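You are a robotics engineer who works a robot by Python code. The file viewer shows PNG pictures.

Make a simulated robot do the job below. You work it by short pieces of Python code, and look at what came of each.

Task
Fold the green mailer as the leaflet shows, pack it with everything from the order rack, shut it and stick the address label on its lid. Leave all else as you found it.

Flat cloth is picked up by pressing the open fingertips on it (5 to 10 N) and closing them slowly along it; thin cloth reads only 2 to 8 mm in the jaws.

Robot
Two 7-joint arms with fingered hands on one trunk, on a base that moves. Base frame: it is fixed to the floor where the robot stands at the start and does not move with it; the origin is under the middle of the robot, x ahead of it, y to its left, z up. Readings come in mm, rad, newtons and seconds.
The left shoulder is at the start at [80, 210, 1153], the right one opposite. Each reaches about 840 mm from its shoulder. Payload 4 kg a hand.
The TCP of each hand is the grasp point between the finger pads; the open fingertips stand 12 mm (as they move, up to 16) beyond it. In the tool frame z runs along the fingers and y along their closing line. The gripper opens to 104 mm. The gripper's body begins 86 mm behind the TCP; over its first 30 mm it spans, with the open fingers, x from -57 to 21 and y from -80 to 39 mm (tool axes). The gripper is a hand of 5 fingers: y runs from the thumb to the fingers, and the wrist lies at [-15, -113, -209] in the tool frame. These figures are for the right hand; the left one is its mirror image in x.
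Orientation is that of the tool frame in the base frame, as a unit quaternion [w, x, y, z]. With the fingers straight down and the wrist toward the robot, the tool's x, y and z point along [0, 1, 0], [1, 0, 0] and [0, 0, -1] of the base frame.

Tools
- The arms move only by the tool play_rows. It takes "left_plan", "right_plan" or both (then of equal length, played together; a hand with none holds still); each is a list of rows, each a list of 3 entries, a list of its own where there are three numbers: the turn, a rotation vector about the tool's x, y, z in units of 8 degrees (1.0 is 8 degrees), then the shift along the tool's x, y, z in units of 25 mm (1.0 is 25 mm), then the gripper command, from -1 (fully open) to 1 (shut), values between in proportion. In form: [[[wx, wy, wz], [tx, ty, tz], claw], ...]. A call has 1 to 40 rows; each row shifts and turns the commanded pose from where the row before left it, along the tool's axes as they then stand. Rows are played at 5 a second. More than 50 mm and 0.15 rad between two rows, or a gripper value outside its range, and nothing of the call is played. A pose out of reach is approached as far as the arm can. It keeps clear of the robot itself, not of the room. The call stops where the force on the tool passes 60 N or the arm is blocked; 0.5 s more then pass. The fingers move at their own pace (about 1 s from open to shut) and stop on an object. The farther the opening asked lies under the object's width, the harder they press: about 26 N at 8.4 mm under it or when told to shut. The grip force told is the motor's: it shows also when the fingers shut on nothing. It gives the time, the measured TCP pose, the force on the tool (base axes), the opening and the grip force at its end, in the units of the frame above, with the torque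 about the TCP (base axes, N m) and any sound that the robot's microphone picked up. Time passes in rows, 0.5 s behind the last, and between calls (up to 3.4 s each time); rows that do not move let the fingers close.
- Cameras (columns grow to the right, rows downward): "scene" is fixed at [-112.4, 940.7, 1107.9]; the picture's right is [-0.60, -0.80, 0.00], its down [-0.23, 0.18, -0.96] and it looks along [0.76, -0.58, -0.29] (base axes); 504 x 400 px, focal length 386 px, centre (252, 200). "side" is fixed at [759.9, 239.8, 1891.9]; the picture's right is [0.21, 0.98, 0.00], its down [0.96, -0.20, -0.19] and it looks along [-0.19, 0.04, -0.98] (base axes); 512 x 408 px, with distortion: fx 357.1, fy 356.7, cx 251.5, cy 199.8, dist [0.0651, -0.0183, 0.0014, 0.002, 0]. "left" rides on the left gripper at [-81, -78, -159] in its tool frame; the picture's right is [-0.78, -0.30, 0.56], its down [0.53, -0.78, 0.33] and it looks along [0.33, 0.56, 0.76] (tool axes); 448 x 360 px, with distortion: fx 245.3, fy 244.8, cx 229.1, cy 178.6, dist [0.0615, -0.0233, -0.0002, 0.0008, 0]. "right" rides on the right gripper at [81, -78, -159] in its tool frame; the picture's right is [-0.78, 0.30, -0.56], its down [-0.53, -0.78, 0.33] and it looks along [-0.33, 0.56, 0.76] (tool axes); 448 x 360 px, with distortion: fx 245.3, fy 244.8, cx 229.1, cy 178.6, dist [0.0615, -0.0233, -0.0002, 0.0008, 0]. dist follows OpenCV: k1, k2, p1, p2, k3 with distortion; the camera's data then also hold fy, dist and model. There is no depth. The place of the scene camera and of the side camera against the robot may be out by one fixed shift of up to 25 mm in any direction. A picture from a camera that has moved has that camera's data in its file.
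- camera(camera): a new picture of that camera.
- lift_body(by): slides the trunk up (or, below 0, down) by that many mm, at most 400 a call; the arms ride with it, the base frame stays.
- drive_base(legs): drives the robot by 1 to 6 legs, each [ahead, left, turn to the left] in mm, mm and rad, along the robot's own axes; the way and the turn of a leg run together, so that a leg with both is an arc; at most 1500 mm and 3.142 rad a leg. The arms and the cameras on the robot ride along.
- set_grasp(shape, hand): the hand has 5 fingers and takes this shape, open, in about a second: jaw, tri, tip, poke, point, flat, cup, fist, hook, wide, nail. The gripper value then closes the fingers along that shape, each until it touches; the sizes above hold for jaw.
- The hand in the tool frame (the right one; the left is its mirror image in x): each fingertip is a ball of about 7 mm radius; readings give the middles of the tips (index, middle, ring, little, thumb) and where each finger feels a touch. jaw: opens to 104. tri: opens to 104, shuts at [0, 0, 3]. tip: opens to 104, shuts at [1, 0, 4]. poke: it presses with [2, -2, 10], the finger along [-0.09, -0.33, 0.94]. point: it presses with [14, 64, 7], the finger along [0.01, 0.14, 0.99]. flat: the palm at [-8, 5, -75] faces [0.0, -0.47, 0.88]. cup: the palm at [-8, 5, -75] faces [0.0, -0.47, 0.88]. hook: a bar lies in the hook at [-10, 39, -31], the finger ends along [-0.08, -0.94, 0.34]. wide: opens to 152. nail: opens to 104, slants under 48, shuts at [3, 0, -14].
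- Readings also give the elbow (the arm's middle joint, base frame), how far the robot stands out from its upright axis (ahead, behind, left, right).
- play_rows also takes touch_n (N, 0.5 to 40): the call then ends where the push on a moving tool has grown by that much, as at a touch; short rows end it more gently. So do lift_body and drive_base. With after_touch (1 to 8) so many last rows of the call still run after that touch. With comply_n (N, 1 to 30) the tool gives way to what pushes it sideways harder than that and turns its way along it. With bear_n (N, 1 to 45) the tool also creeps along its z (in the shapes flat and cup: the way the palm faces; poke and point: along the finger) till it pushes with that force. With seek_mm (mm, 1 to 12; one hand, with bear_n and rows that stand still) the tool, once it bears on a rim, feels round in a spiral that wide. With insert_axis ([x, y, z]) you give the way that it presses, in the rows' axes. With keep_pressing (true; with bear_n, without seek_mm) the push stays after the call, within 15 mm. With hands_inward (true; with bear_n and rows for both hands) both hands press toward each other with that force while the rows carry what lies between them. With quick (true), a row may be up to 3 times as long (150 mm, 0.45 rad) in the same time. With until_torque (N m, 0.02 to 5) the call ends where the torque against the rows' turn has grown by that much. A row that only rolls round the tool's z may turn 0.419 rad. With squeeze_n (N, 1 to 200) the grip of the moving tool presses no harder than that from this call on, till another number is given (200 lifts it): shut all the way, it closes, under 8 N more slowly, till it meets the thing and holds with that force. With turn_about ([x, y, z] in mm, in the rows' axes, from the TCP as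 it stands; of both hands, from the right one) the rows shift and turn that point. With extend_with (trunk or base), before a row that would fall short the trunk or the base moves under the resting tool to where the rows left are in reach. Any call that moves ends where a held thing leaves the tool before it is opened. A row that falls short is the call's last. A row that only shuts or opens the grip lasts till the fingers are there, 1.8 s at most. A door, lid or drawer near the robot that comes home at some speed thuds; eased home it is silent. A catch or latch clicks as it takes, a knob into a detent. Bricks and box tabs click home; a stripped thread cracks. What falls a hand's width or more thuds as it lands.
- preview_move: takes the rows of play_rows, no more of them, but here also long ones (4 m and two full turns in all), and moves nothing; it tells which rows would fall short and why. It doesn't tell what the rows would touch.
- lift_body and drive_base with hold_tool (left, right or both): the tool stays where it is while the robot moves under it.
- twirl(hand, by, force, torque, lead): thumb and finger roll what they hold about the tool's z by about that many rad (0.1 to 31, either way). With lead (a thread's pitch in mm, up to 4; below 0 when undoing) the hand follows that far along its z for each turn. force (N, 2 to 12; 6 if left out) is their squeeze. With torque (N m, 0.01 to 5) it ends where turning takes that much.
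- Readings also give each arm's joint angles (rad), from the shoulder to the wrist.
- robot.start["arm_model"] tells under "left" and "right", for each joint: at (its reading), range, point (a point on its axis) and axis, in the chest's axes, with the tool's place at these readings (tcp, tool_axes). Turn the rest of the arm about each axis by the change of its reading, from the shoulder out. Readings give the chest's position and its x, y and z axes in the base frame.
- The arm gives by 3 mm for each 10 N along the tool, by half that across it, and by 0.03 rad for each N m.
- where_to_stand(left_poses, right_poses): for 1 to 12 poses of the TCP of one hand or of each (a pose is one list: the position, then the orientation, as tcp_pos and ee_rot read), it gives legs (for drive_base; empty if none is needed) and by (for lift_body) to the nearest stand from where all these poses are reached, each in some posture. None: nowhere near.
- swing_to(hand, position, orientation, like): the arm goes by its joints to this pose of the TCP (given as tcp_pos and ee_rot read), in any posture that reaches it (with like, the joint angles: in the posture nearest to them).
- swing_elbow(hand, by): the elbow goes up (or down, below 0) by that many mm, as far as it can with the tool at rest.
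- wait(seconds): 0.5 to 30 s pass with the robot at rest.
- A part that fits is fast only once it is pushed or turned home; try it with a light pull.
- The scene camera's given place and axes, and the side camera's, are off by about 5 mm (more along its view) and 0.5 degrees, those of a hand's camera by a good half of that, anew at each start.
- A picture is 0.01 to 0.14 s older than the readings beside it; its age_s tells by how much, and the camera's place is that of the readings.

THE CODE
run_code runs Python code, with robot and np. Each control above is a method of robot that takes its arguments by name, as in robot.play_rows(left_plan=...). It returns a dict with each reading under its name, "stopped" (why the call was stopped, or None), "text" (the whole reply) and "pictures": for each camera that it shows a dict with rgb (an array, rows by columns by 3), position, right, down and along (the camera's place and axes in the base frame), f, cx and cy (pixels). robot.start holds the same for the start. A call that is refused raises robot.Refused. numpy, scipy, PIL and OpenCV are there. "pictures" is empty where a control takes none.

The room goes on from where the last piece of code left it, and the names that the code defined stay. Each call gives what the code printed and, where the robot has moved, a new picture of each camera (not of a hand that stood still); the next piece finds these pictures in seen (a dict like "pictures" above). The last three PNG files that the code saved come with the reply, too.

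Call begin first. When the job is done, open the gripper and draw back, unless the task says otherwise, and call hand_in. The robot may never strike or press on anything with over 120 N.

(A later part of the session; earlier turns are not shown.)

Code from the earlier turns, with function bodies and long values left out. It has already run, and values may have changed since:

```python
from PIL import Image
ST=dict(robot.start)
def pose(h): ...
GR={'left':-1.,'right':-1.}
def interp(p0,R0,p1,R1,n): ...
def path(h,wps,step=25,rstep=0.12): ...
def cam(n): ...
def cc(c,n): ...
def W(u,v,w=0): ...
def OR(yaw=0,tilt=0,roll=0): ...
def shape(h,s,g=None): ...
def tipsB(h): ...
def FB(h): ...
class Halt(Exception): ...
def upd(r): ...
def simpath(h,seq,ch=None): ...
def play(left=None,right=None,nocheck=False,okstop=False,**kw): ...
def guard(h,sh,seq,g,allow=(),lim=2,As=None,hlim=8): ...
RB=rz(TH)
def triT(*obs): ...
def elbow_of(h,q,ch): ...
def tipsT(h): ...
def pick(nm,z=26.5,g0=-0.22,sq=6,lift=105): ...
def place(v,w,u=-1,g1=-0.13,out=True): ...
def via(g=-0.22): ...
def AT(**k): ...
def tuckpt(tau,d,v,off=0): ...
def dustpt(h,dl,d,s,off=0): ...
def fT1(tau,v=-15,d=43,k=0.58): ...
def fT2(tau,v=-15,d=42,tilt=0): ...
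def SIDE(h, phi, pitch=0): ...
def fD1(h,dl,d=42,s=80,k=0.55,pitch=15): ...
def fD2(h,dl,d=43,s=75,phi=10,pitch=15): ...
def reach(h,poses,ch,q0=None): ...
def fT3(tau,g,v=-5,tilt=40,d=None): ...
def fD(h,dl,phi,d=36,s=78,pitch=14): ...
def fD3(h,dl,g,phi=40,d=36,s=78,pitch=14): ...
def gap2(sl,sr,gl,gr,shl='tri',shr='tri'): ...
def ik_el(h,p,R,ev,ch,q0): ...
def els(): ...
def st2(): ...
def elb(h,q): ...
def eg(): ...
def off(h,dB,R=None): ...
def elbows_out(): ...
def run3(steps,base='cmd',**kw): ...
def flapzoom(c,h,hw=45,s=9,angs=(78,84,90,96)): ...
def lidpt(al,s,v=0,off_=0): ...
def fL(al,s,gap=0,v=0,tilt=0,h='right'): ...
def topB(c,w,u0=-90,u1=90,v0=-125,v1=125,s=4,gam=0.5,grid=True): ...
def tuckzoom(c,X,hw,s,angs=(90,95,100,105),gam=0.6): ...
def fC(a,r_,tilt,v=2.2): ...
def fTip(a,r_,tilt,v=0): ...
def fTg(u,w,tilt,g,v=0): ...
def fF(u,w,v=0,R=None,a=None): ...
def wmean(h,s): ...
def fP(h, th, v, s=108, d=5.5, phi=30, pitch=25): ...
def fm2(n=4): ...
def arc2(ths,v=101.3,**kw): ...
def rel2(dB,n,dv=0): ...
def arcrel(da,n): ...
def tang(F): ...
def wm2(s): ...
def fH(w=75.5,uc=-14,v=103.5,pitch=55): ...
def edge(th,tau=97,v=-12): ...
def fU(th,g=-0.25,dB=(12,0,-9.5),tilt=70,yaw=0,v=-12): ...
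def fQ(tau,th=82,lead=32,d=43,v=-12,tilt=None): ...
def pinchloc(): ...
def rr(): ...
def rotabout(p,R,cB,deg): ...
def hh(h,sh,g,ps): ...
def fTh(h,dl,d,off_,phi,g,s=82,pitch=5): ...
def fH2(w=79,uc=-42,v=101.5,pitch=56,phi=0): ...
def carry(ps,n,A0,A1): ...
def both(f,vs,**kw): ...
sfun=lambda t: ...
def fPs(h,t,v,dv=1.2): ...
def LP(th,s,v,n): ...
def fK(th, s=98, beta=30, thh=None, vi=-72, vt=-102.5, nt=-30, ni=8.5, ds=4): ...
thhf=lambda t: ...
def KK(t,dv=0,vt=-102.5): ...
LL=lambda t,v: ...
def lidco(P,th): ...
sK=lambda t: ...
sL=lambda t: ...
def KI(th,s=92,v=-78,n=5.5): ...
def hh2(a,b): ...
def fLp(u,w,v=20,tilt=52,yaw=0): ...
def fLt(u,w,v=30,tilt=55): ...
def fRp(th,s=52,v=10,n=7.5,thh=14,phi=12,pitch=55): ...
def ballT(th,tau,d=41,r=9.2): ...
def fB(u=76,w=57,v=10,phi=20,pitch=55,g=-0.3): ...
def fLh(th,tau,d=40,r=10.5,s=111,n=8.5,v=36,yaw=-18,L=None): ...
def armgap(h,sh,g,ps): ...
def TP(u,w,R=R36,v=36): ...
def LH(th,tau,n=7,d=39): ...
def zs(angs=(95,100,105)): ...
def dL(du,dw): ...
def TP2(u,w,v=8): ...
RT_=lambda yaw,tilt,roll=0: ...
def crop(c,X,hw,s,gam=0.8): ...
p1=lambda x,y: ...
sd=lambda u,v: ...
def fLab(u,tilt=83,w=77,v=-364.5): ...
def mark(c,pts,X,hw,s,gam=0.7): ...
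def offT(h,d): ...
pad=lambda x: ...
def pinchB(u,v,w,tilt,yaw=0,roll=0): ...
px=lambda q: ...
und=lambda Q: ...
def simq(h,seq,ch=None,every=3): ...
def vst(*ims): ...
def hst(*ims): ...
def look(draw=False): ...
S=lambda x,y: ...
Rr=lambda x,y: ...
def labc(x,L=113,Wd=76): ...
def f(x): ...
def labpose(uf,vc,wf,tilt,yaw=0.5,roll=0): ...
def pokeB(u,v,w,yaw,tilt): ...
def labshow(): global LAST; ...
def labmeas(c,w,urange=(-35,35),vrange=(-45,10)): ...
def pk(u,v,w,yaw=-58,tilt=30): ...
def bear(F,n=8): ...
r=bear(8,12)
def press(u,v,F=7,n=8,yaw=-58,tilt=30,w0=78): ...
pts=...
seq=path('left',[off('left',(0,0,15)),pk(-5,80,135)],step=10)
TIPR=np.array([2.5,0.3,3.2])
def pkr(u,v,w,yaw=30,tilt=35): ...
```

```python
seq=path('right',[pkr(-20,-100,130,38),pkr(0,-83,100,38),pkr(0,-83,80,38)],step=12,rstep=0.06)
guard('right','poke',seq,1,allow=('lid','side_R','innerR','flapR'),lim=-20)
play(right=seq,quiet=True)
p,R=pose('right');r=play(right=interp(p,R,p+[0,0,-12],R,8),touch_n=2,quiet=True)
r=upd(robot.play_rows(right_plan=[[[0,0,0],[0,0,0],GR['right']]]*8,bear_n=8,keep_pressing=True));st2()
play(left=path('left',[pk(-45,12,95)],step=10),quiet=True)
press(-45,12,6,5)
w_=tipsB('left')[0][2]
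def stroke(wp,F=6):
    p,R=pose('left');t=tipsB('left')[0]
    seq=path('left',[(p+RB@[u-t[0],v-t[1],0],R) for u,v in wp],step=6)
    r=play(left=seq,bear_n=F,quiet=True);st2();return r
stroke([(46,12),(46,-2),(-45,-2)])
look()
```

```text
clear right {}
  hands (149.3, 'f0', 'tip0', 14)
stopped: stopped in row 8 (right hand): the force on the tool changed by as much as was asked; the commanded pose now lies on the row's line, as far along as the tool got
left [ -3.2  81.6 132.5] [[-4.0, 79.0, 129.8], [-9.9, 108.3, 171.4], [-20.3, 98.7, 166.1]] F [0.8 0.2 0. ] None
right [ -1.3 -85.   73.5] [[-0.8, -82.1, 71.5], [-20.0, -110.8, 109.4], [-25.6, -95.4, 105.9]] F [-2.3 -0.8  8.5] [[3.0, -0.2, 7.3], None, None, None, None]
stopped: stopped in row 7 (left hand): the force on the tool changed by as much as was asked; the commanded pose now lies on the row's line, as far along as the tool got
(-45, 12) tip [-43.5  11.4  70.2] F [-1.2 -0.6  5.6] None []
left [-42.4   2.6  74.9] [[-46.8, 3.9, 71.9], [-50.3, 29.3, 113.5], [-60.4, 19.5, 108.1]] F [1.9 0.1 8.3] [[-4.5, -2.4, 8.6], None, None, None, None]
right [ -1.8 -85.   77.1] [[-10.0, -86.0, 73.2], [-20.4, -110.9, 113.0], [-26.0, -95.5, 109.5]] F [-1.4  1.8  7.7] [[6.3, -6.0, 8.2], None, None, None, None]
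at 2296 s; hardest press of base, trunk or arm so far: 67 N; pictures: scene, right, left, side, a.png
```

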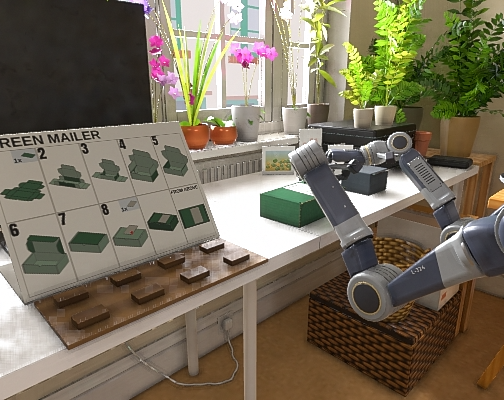

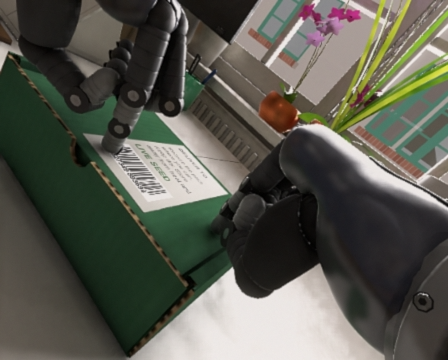

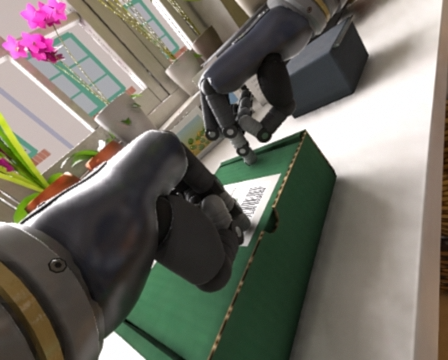

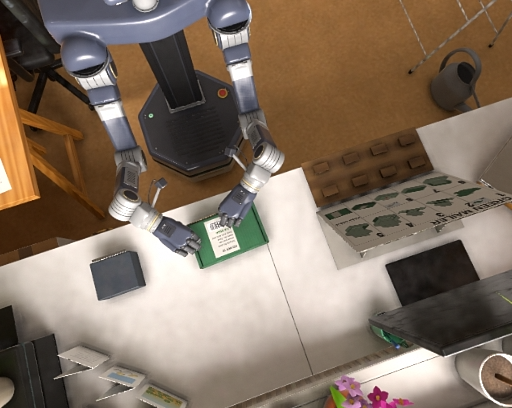

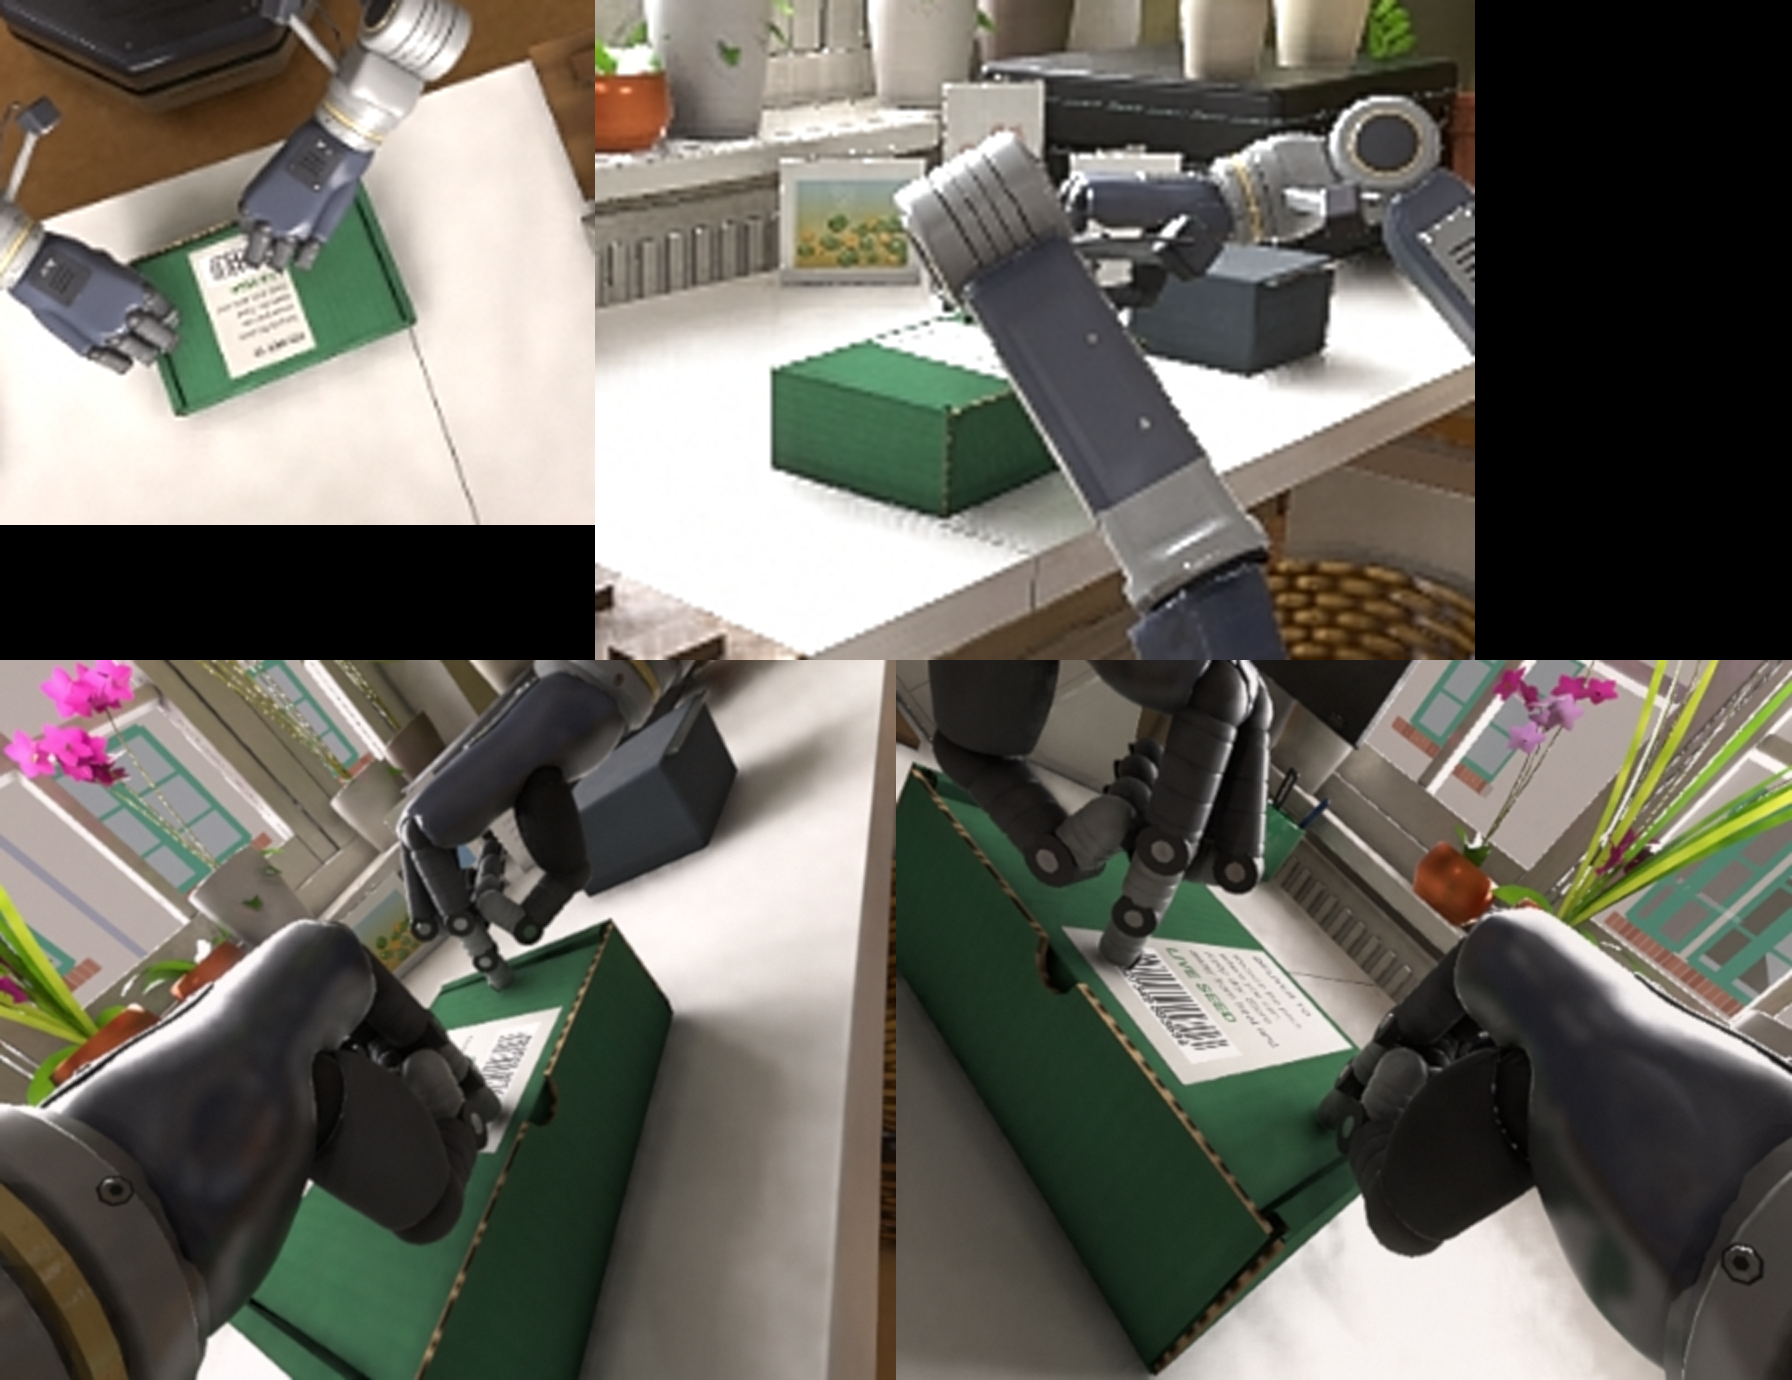

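```python
stroke([(-45,-16),(46,-16),(46,-29),(-45,-29)])
stroke([(-45,-42),(46,-42)])
seq=path('left',[off('left',(0,0,20)),pk(-5,80,135)],step=10);play(left=seq,quiet=True)
seq=path('right',[off('right',(0,0,25)),pkr(-70,-140,150,30,45)],step=10);play(right=seq,quiet=True)
st2();labshow();print(labmeas(LAST['side'],67))
```

```text
left [-40.4 -29.7  72.1] [[-41.4, -32.7, 70.1], [-48.4, -2.9, 110.7], [-58.5, -12.7, 105.2]] F [2.6 0.1 7.8] [[-2.0, -0.9, 7.9], None, None, None, None]
right [  0.1 -82.7  77. ] [[-5.3, -84.0, 73.4], [-18.6, -108.6, 112.8], [-24.2, -93.2, 109.4]] F [-1.5  3.2  9.8] [[6.3, -5.2, 7.4], None, None, None, None]
left [ 43.6 -41.1  74.7] [[42.5, -44.1, 72.7], [36.1, -14.3, 113.3], [25.9, -23.9, 107.9]] F [-2.8 -0.5  4.9] [[-3.2, -0.9, 6.9], None, None, None, None]
right [ -0.8 -85.9  75. ] [[-7.2, -82.9, 71.6], [-19.7, -111.8, 110.7], [-25.3, -96.3, 107.3]] F [2.4 0.1 8.9] [[10.1, -5.4, 8.4], None, None, None, None]
left [ -2.   82.7 136.9] [[-3.1, 79.7, 134.9], [-9.4, 109.0, 175.9], [-19.6, 99.4, 170.5]] F [0.9 0.6 0.6] None
right [ -70.5 -144.7  148.1] [[-70.8, -141.4, 145.6], [-97.3, -170.4, 178.5], [-100.3, -154.2, 175.8]] F [ 0.2  0.5 -0.7] None
[[-90.8, -111.6, 156.0], [-29.7, -77.3, 66.0], [8.4, -143.3, 66.8], [-52.7, -177.5, 156.8]]
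{'lab_left': (20.5, -1.2), 'lab_right': (-55.0, -1.4), 'lab_far': (57.0, -0.9), 'lab_near': (-55.2, -0.2), 'box_left': (107.5, -0.1), 'box_right': (-109.3, 0.0), 'box_far': (70.2, -0.1)}
at 2316 s; hardest press of base, trunk or arm so far: 67 N; pictures: scene, right, left, side, a.png
```

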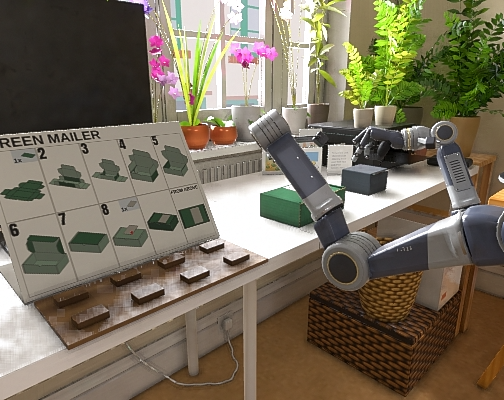

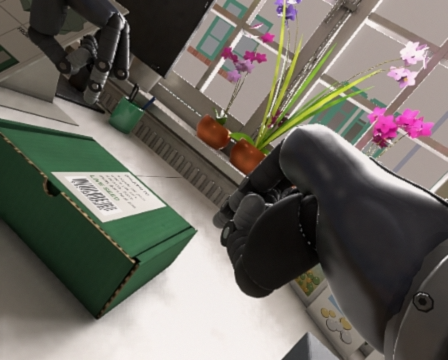

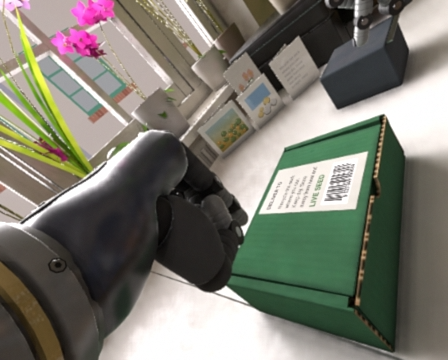

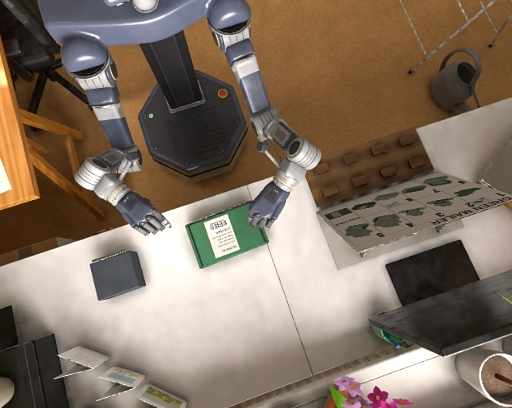

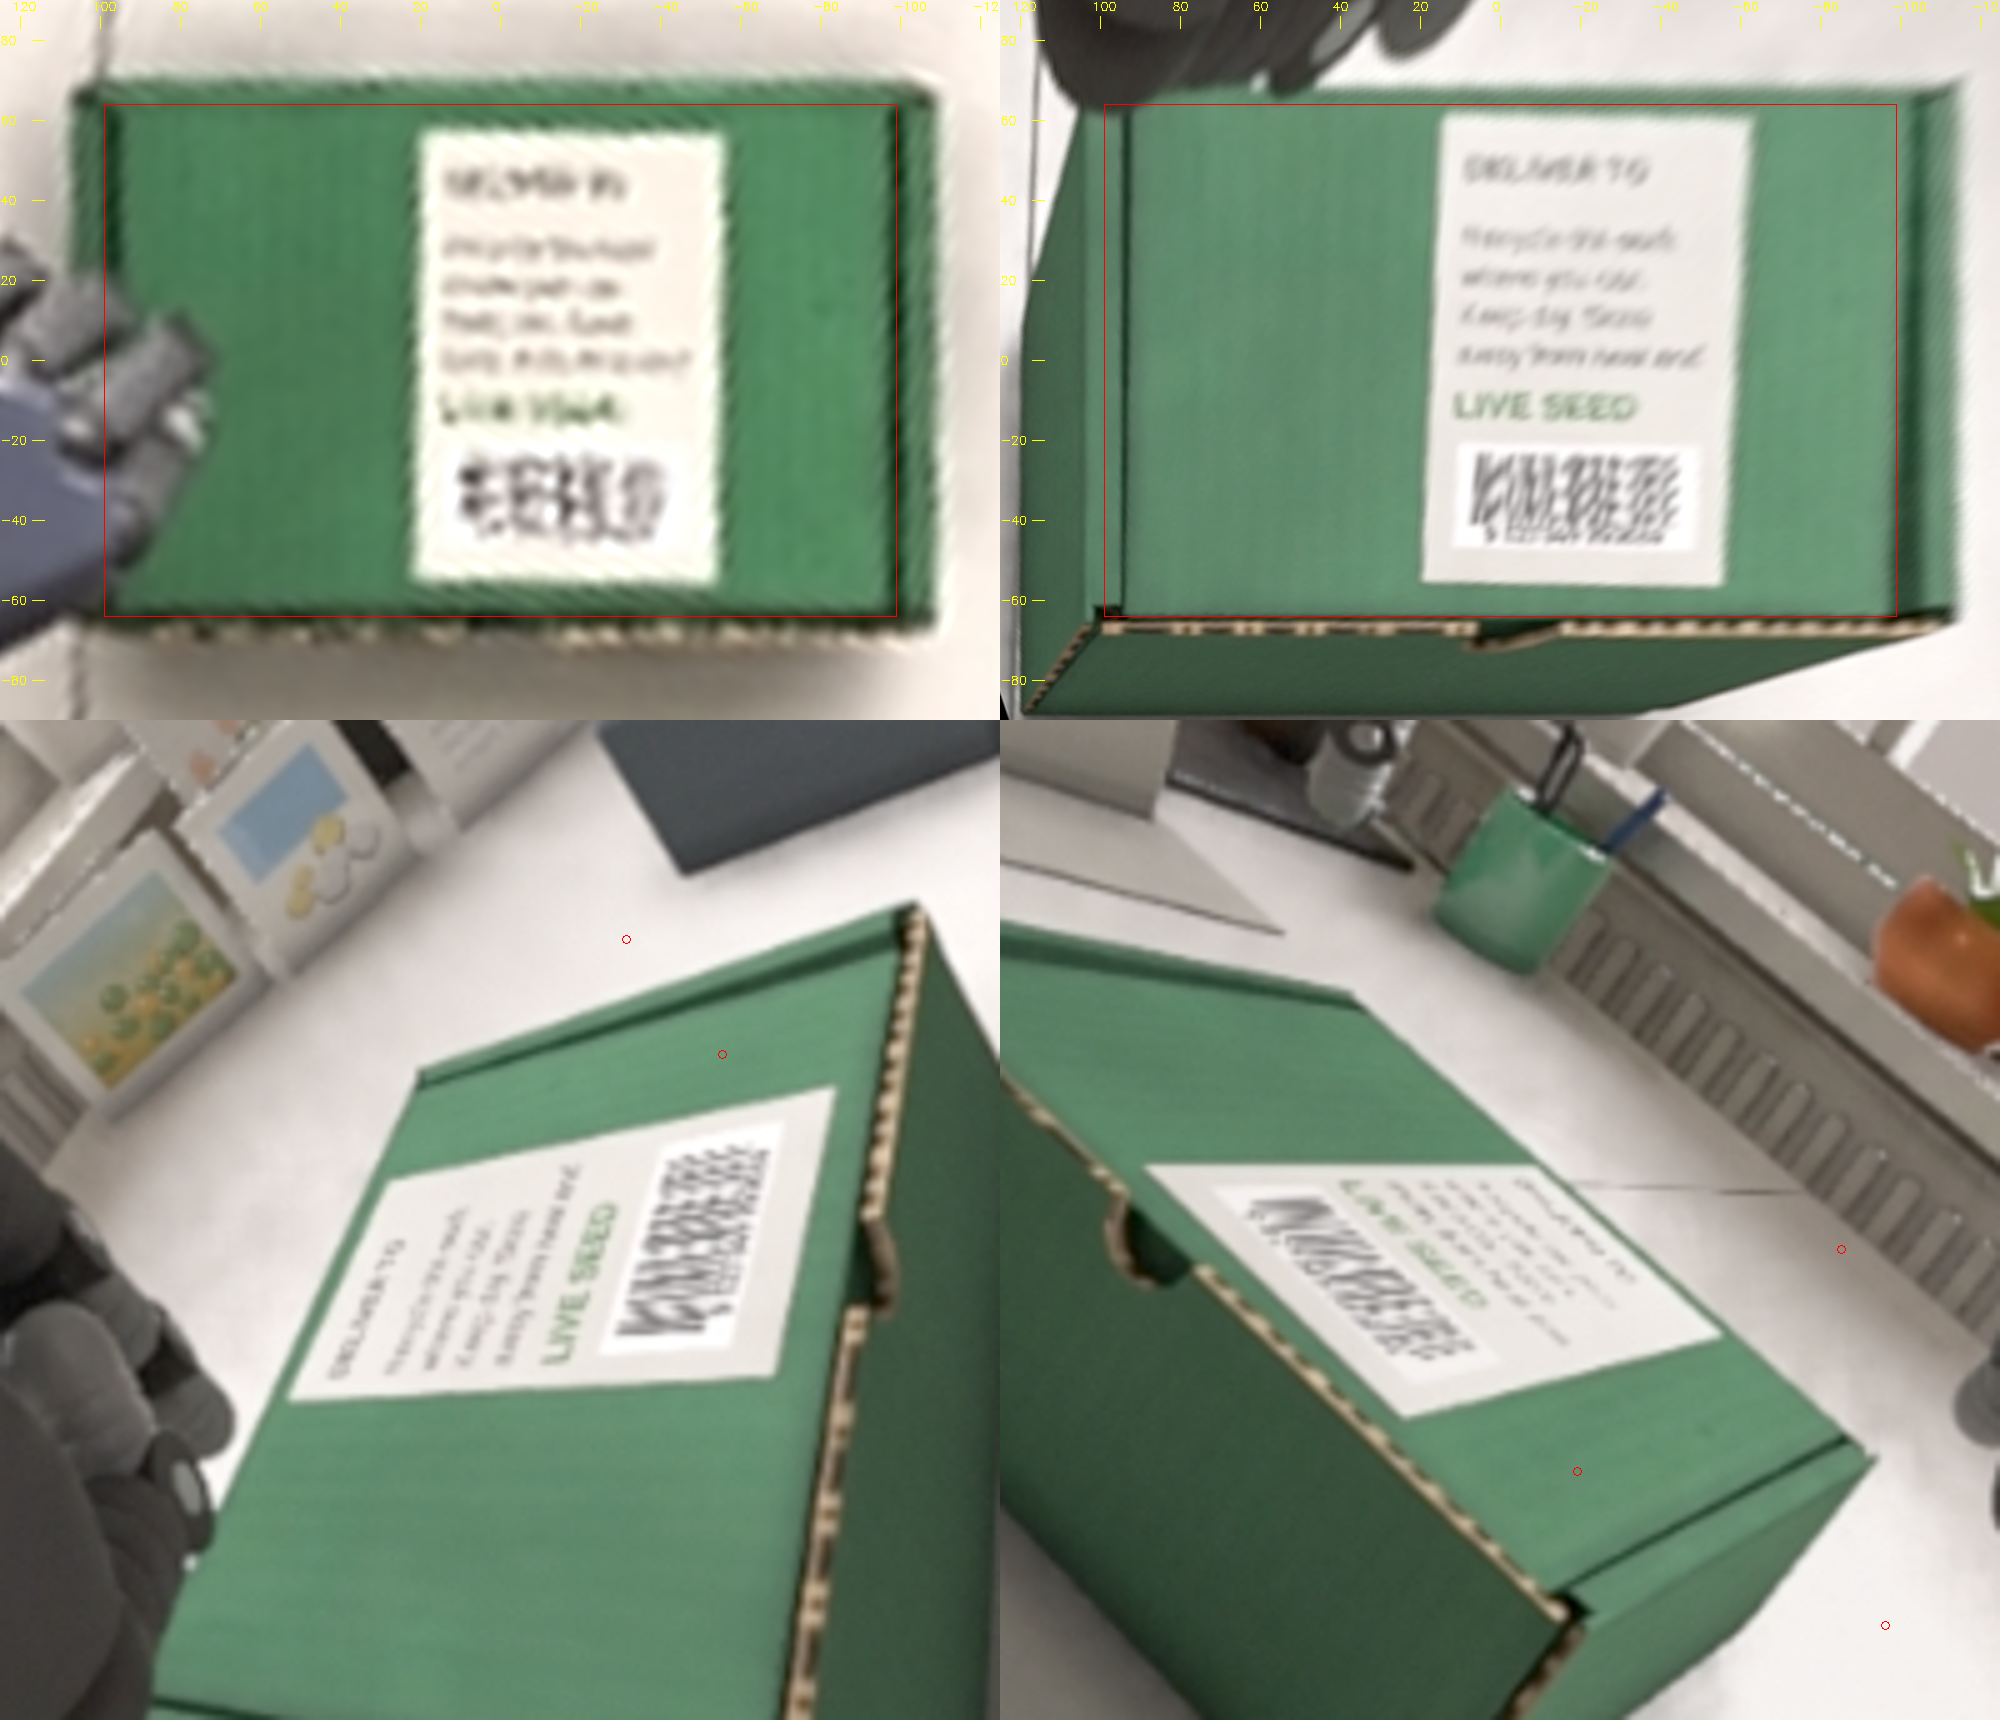

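```python
sl=path('left',[(W(-60,110,190),OR(-40,35)),(W(-170,150,210),OR(-25,40))],step=15,rstep=0.06)
sr=path('right',[(W(-120,-170,190),OR(20,45)),(W(-170,-200,210),OR(15,45))],step=15,rstep=0.06)
guard('left','jaw',sl[3:],-1);guard('right','jaw',sr[3:],-1)
play(left=sl,quiet=True);play(right=sr,quiet=True)
shape('left','jaw');shape('right','jaw')
r=upd(robot.lift_body(by=190));print(r['stopped'])
r=upd(robot.wait(seconds=25));st2();eg()
sc,sd=cam('scene'),cam('side')
s0=robot.start['pictures']
up=lambda a,k=2:np.array(Image.fromarray(a).resize((a.shape[1]*k,a.shape[0]*k),Image.BICUBIC))
Image.fromarray(vst(hst(up(s0['scene']['rgb']),up(sc['rgb'])),hst(up(s0['side']['rgb']),up(sd['rgb'])))).save('a.png')
```

```text
clear left {}
  hands (202.2, 'tip0', 'f0', 0)
clear right {}
  hands (220.6, 'tip0', 'palm', 0)
None
left [-172.2  149.4  399.8] [[-133.3, 125.4, 433.8], [-124.5, 139.4, 433.9], [-211.2, 167.5, 360.5]] F [0.  0.9 0.1] None
right [-169.1 -200.3  400.6] [[-128.3, -183.6, 440.0], [-124.0, -199.4, 438.8], [-208.4, -210.7, 358.4]] F [ 0.4 -1.  -0.8] None
elbows [[324.0, 252.0, -168.0], [305.0, -276.0, -186.0]] j6 -1.883 -1.754
 elbow gap 529.0
at 2352 s; hardest press of base, trunk or arm so far: 67 N; pictures: scene, right, left, side
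```

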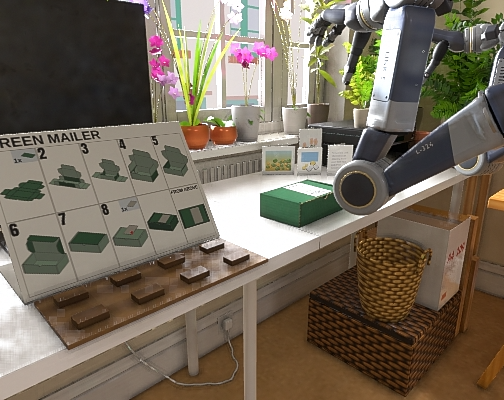

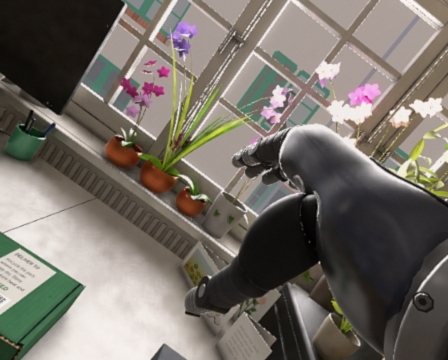

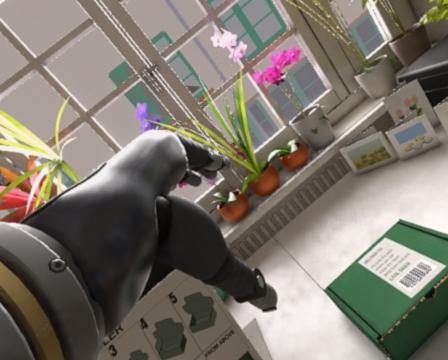

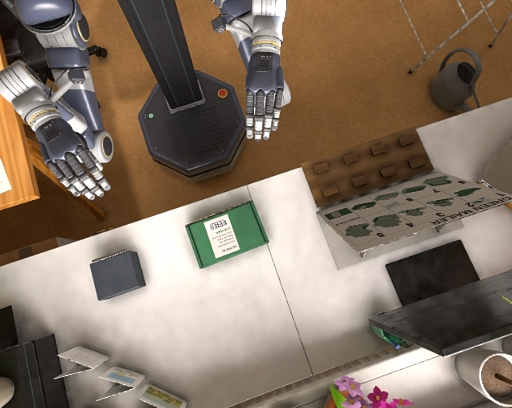

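View /workdir/runs/start0/a.png

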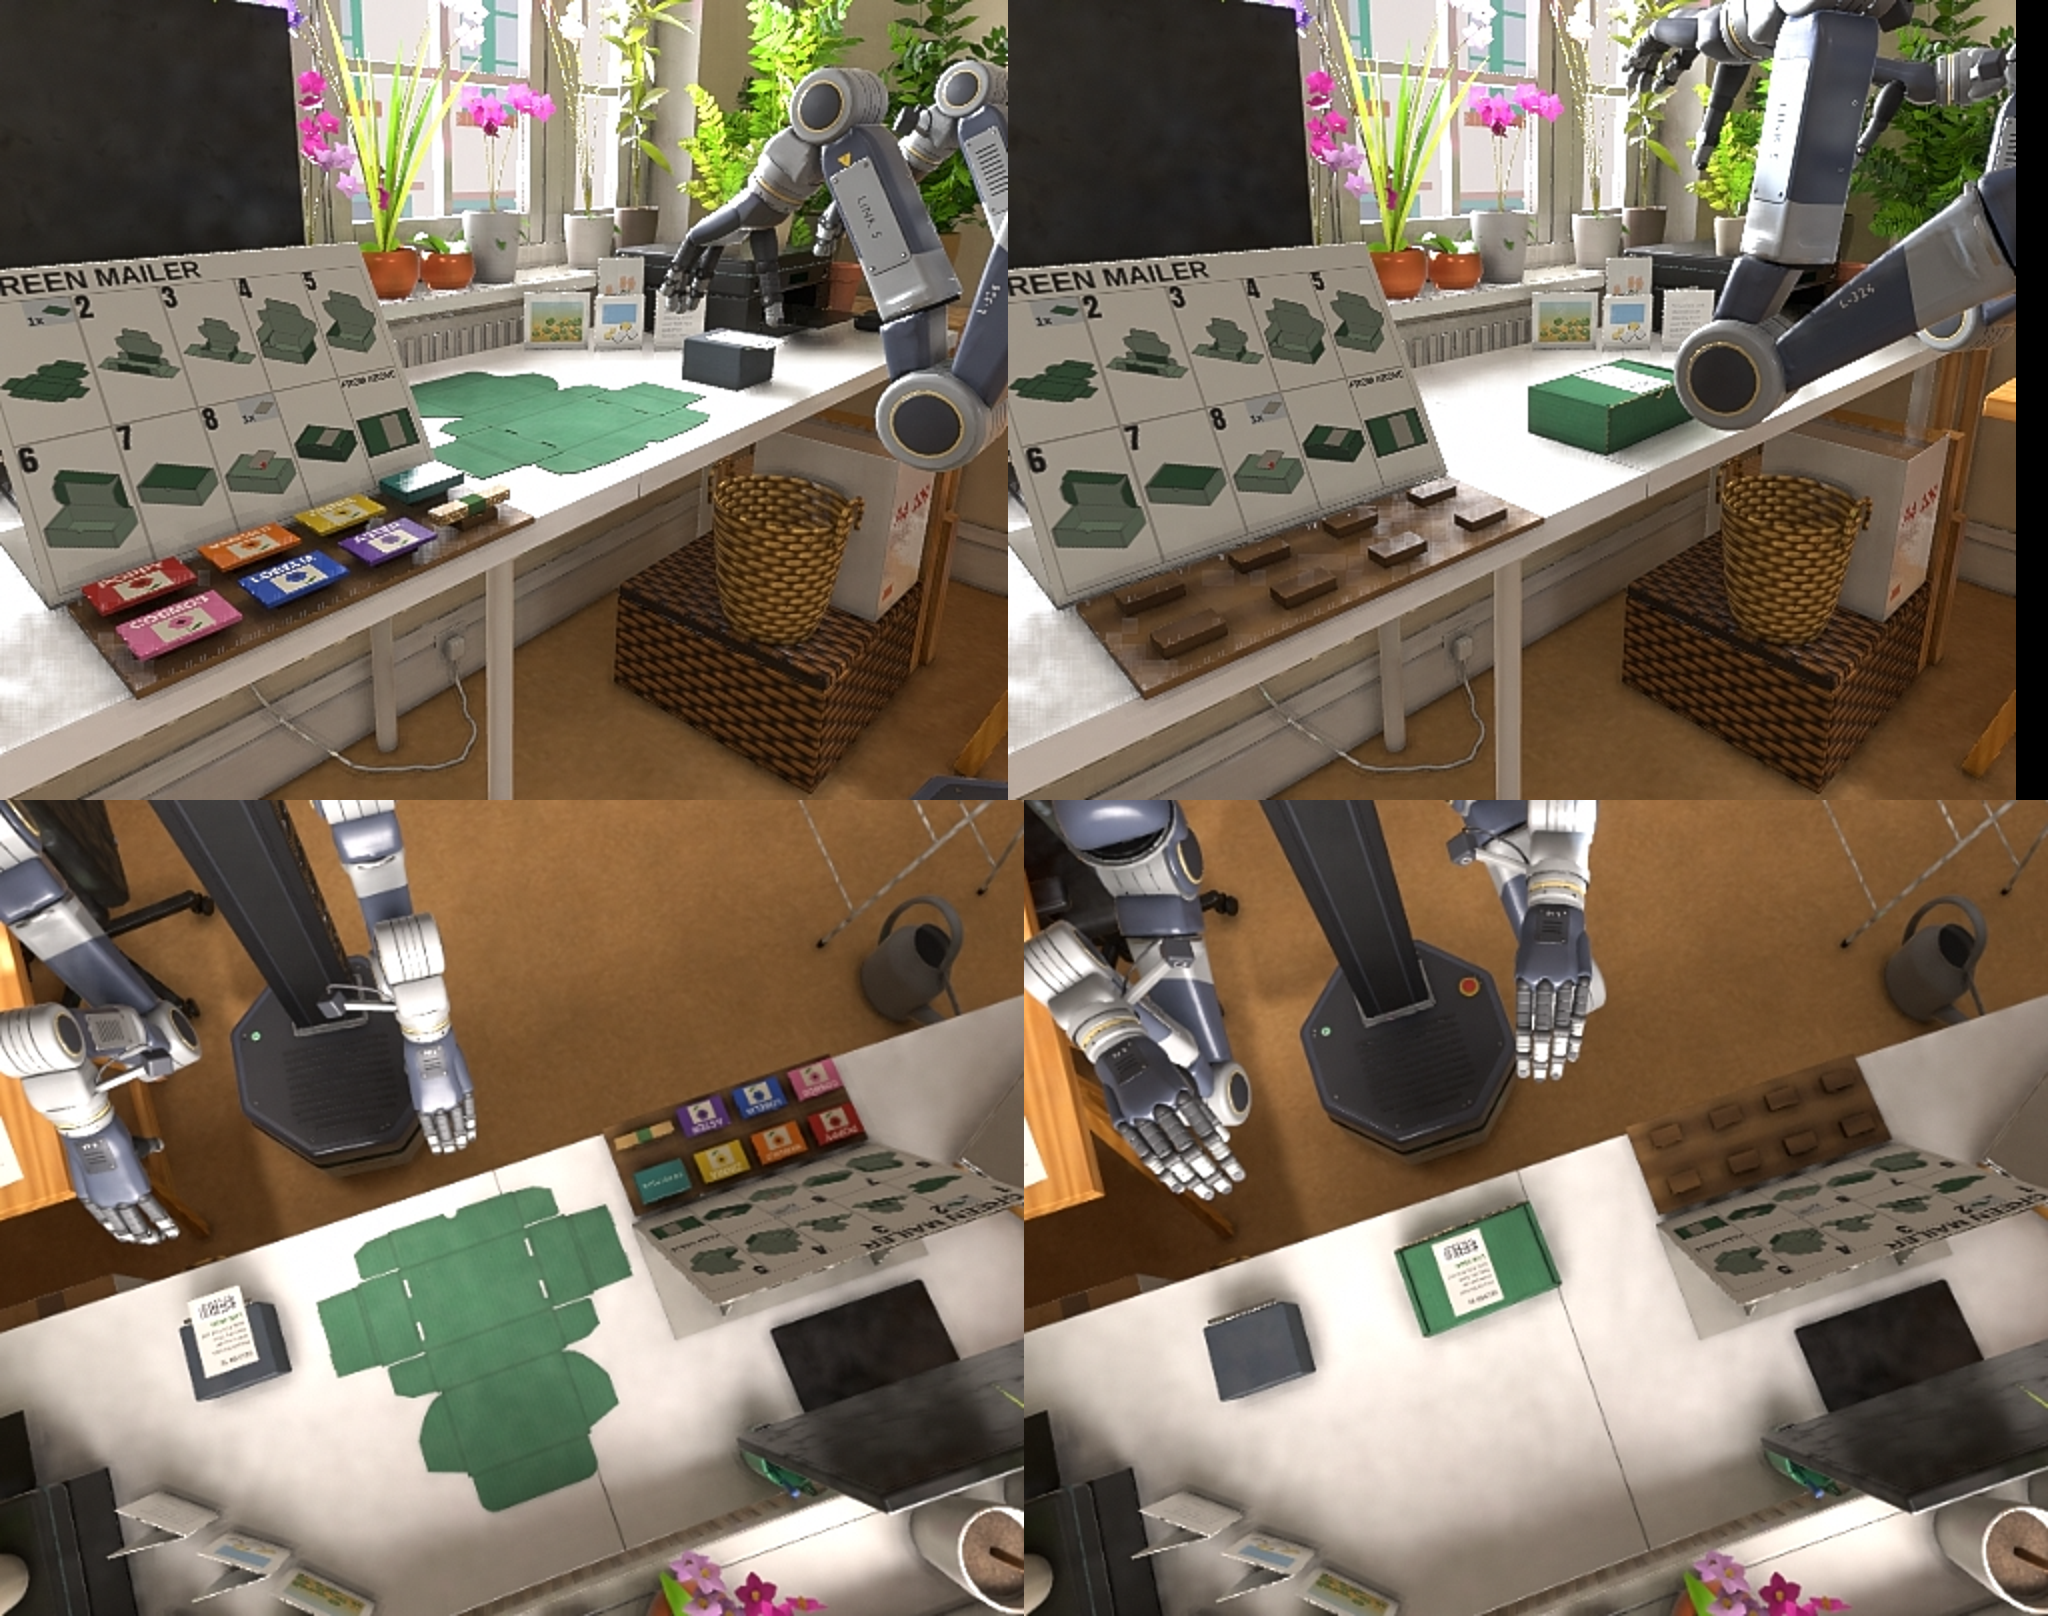

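```python
LAST={n:cc(cam(n),n) for n in('side','scene','left')}
print(labmeas(LAST['side'],67))
Image.fromarray(hst(crop(LAST['scene'],W(0,0,40),50,8),crop(LAST['left'],W(0,0,50),80,5))).save('b.png')
```

```text
{'lab_left': (20.5, -1.3), 'lab_right': (-55.0, -1.4), 'lab_far': (56.9, -0.9), 'lab_near': (-55.2, -0.2), 'box_left': (107.4, 0.4), 'box_right': (-109.3, 0.0), 'box_far': (70.2, -0.1)}
crop origin 253 148 scale 8
crop origin 288 198 scale 5
at 2354 s; hardest press of base, trunk or arm so far: 67 N; pictures: b.png
```

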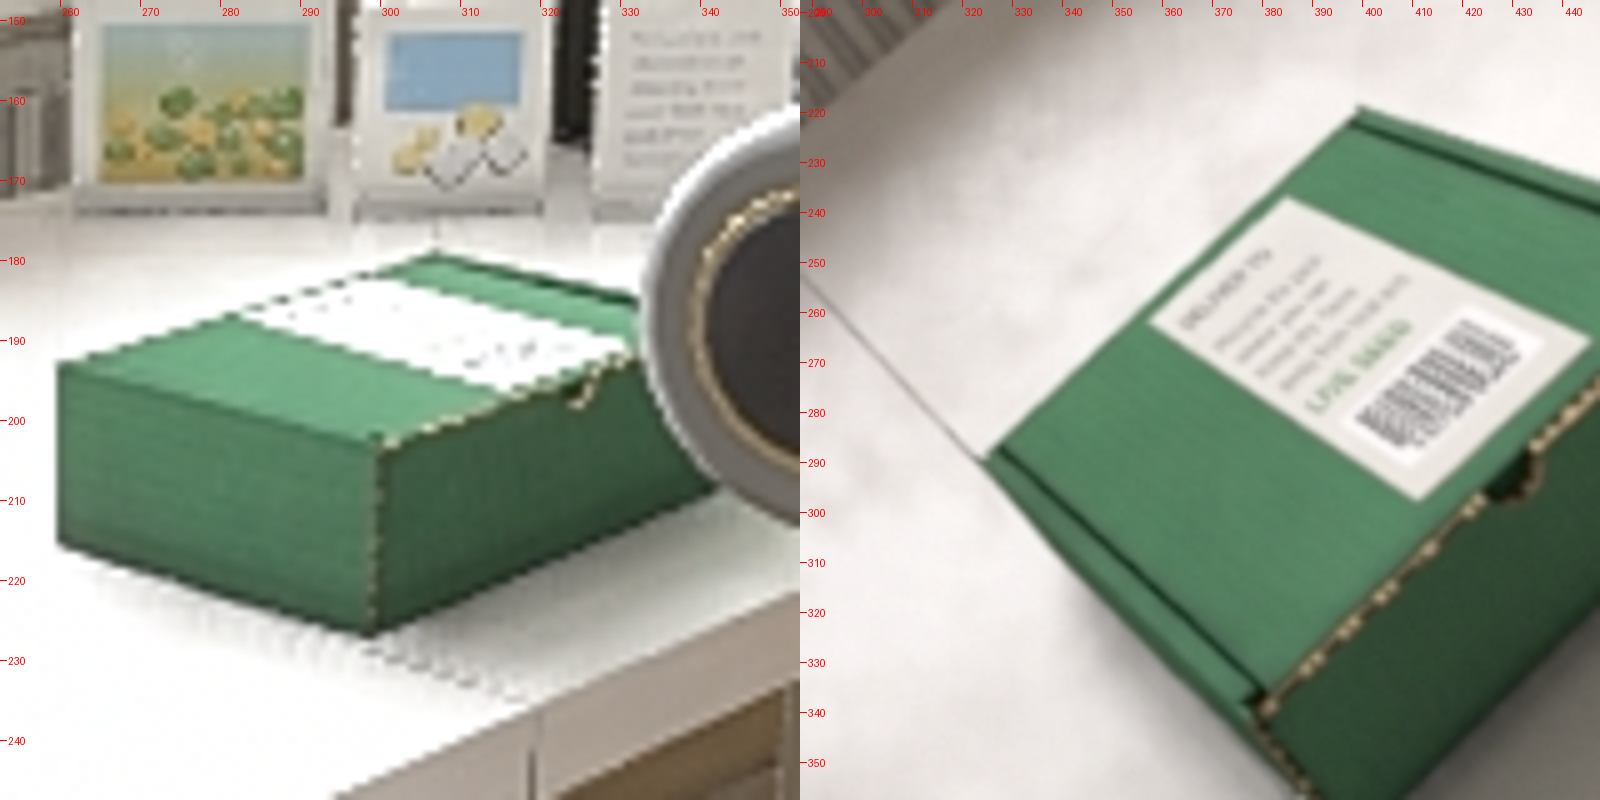

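Request:
hand_in()

```text
Handed in.
```

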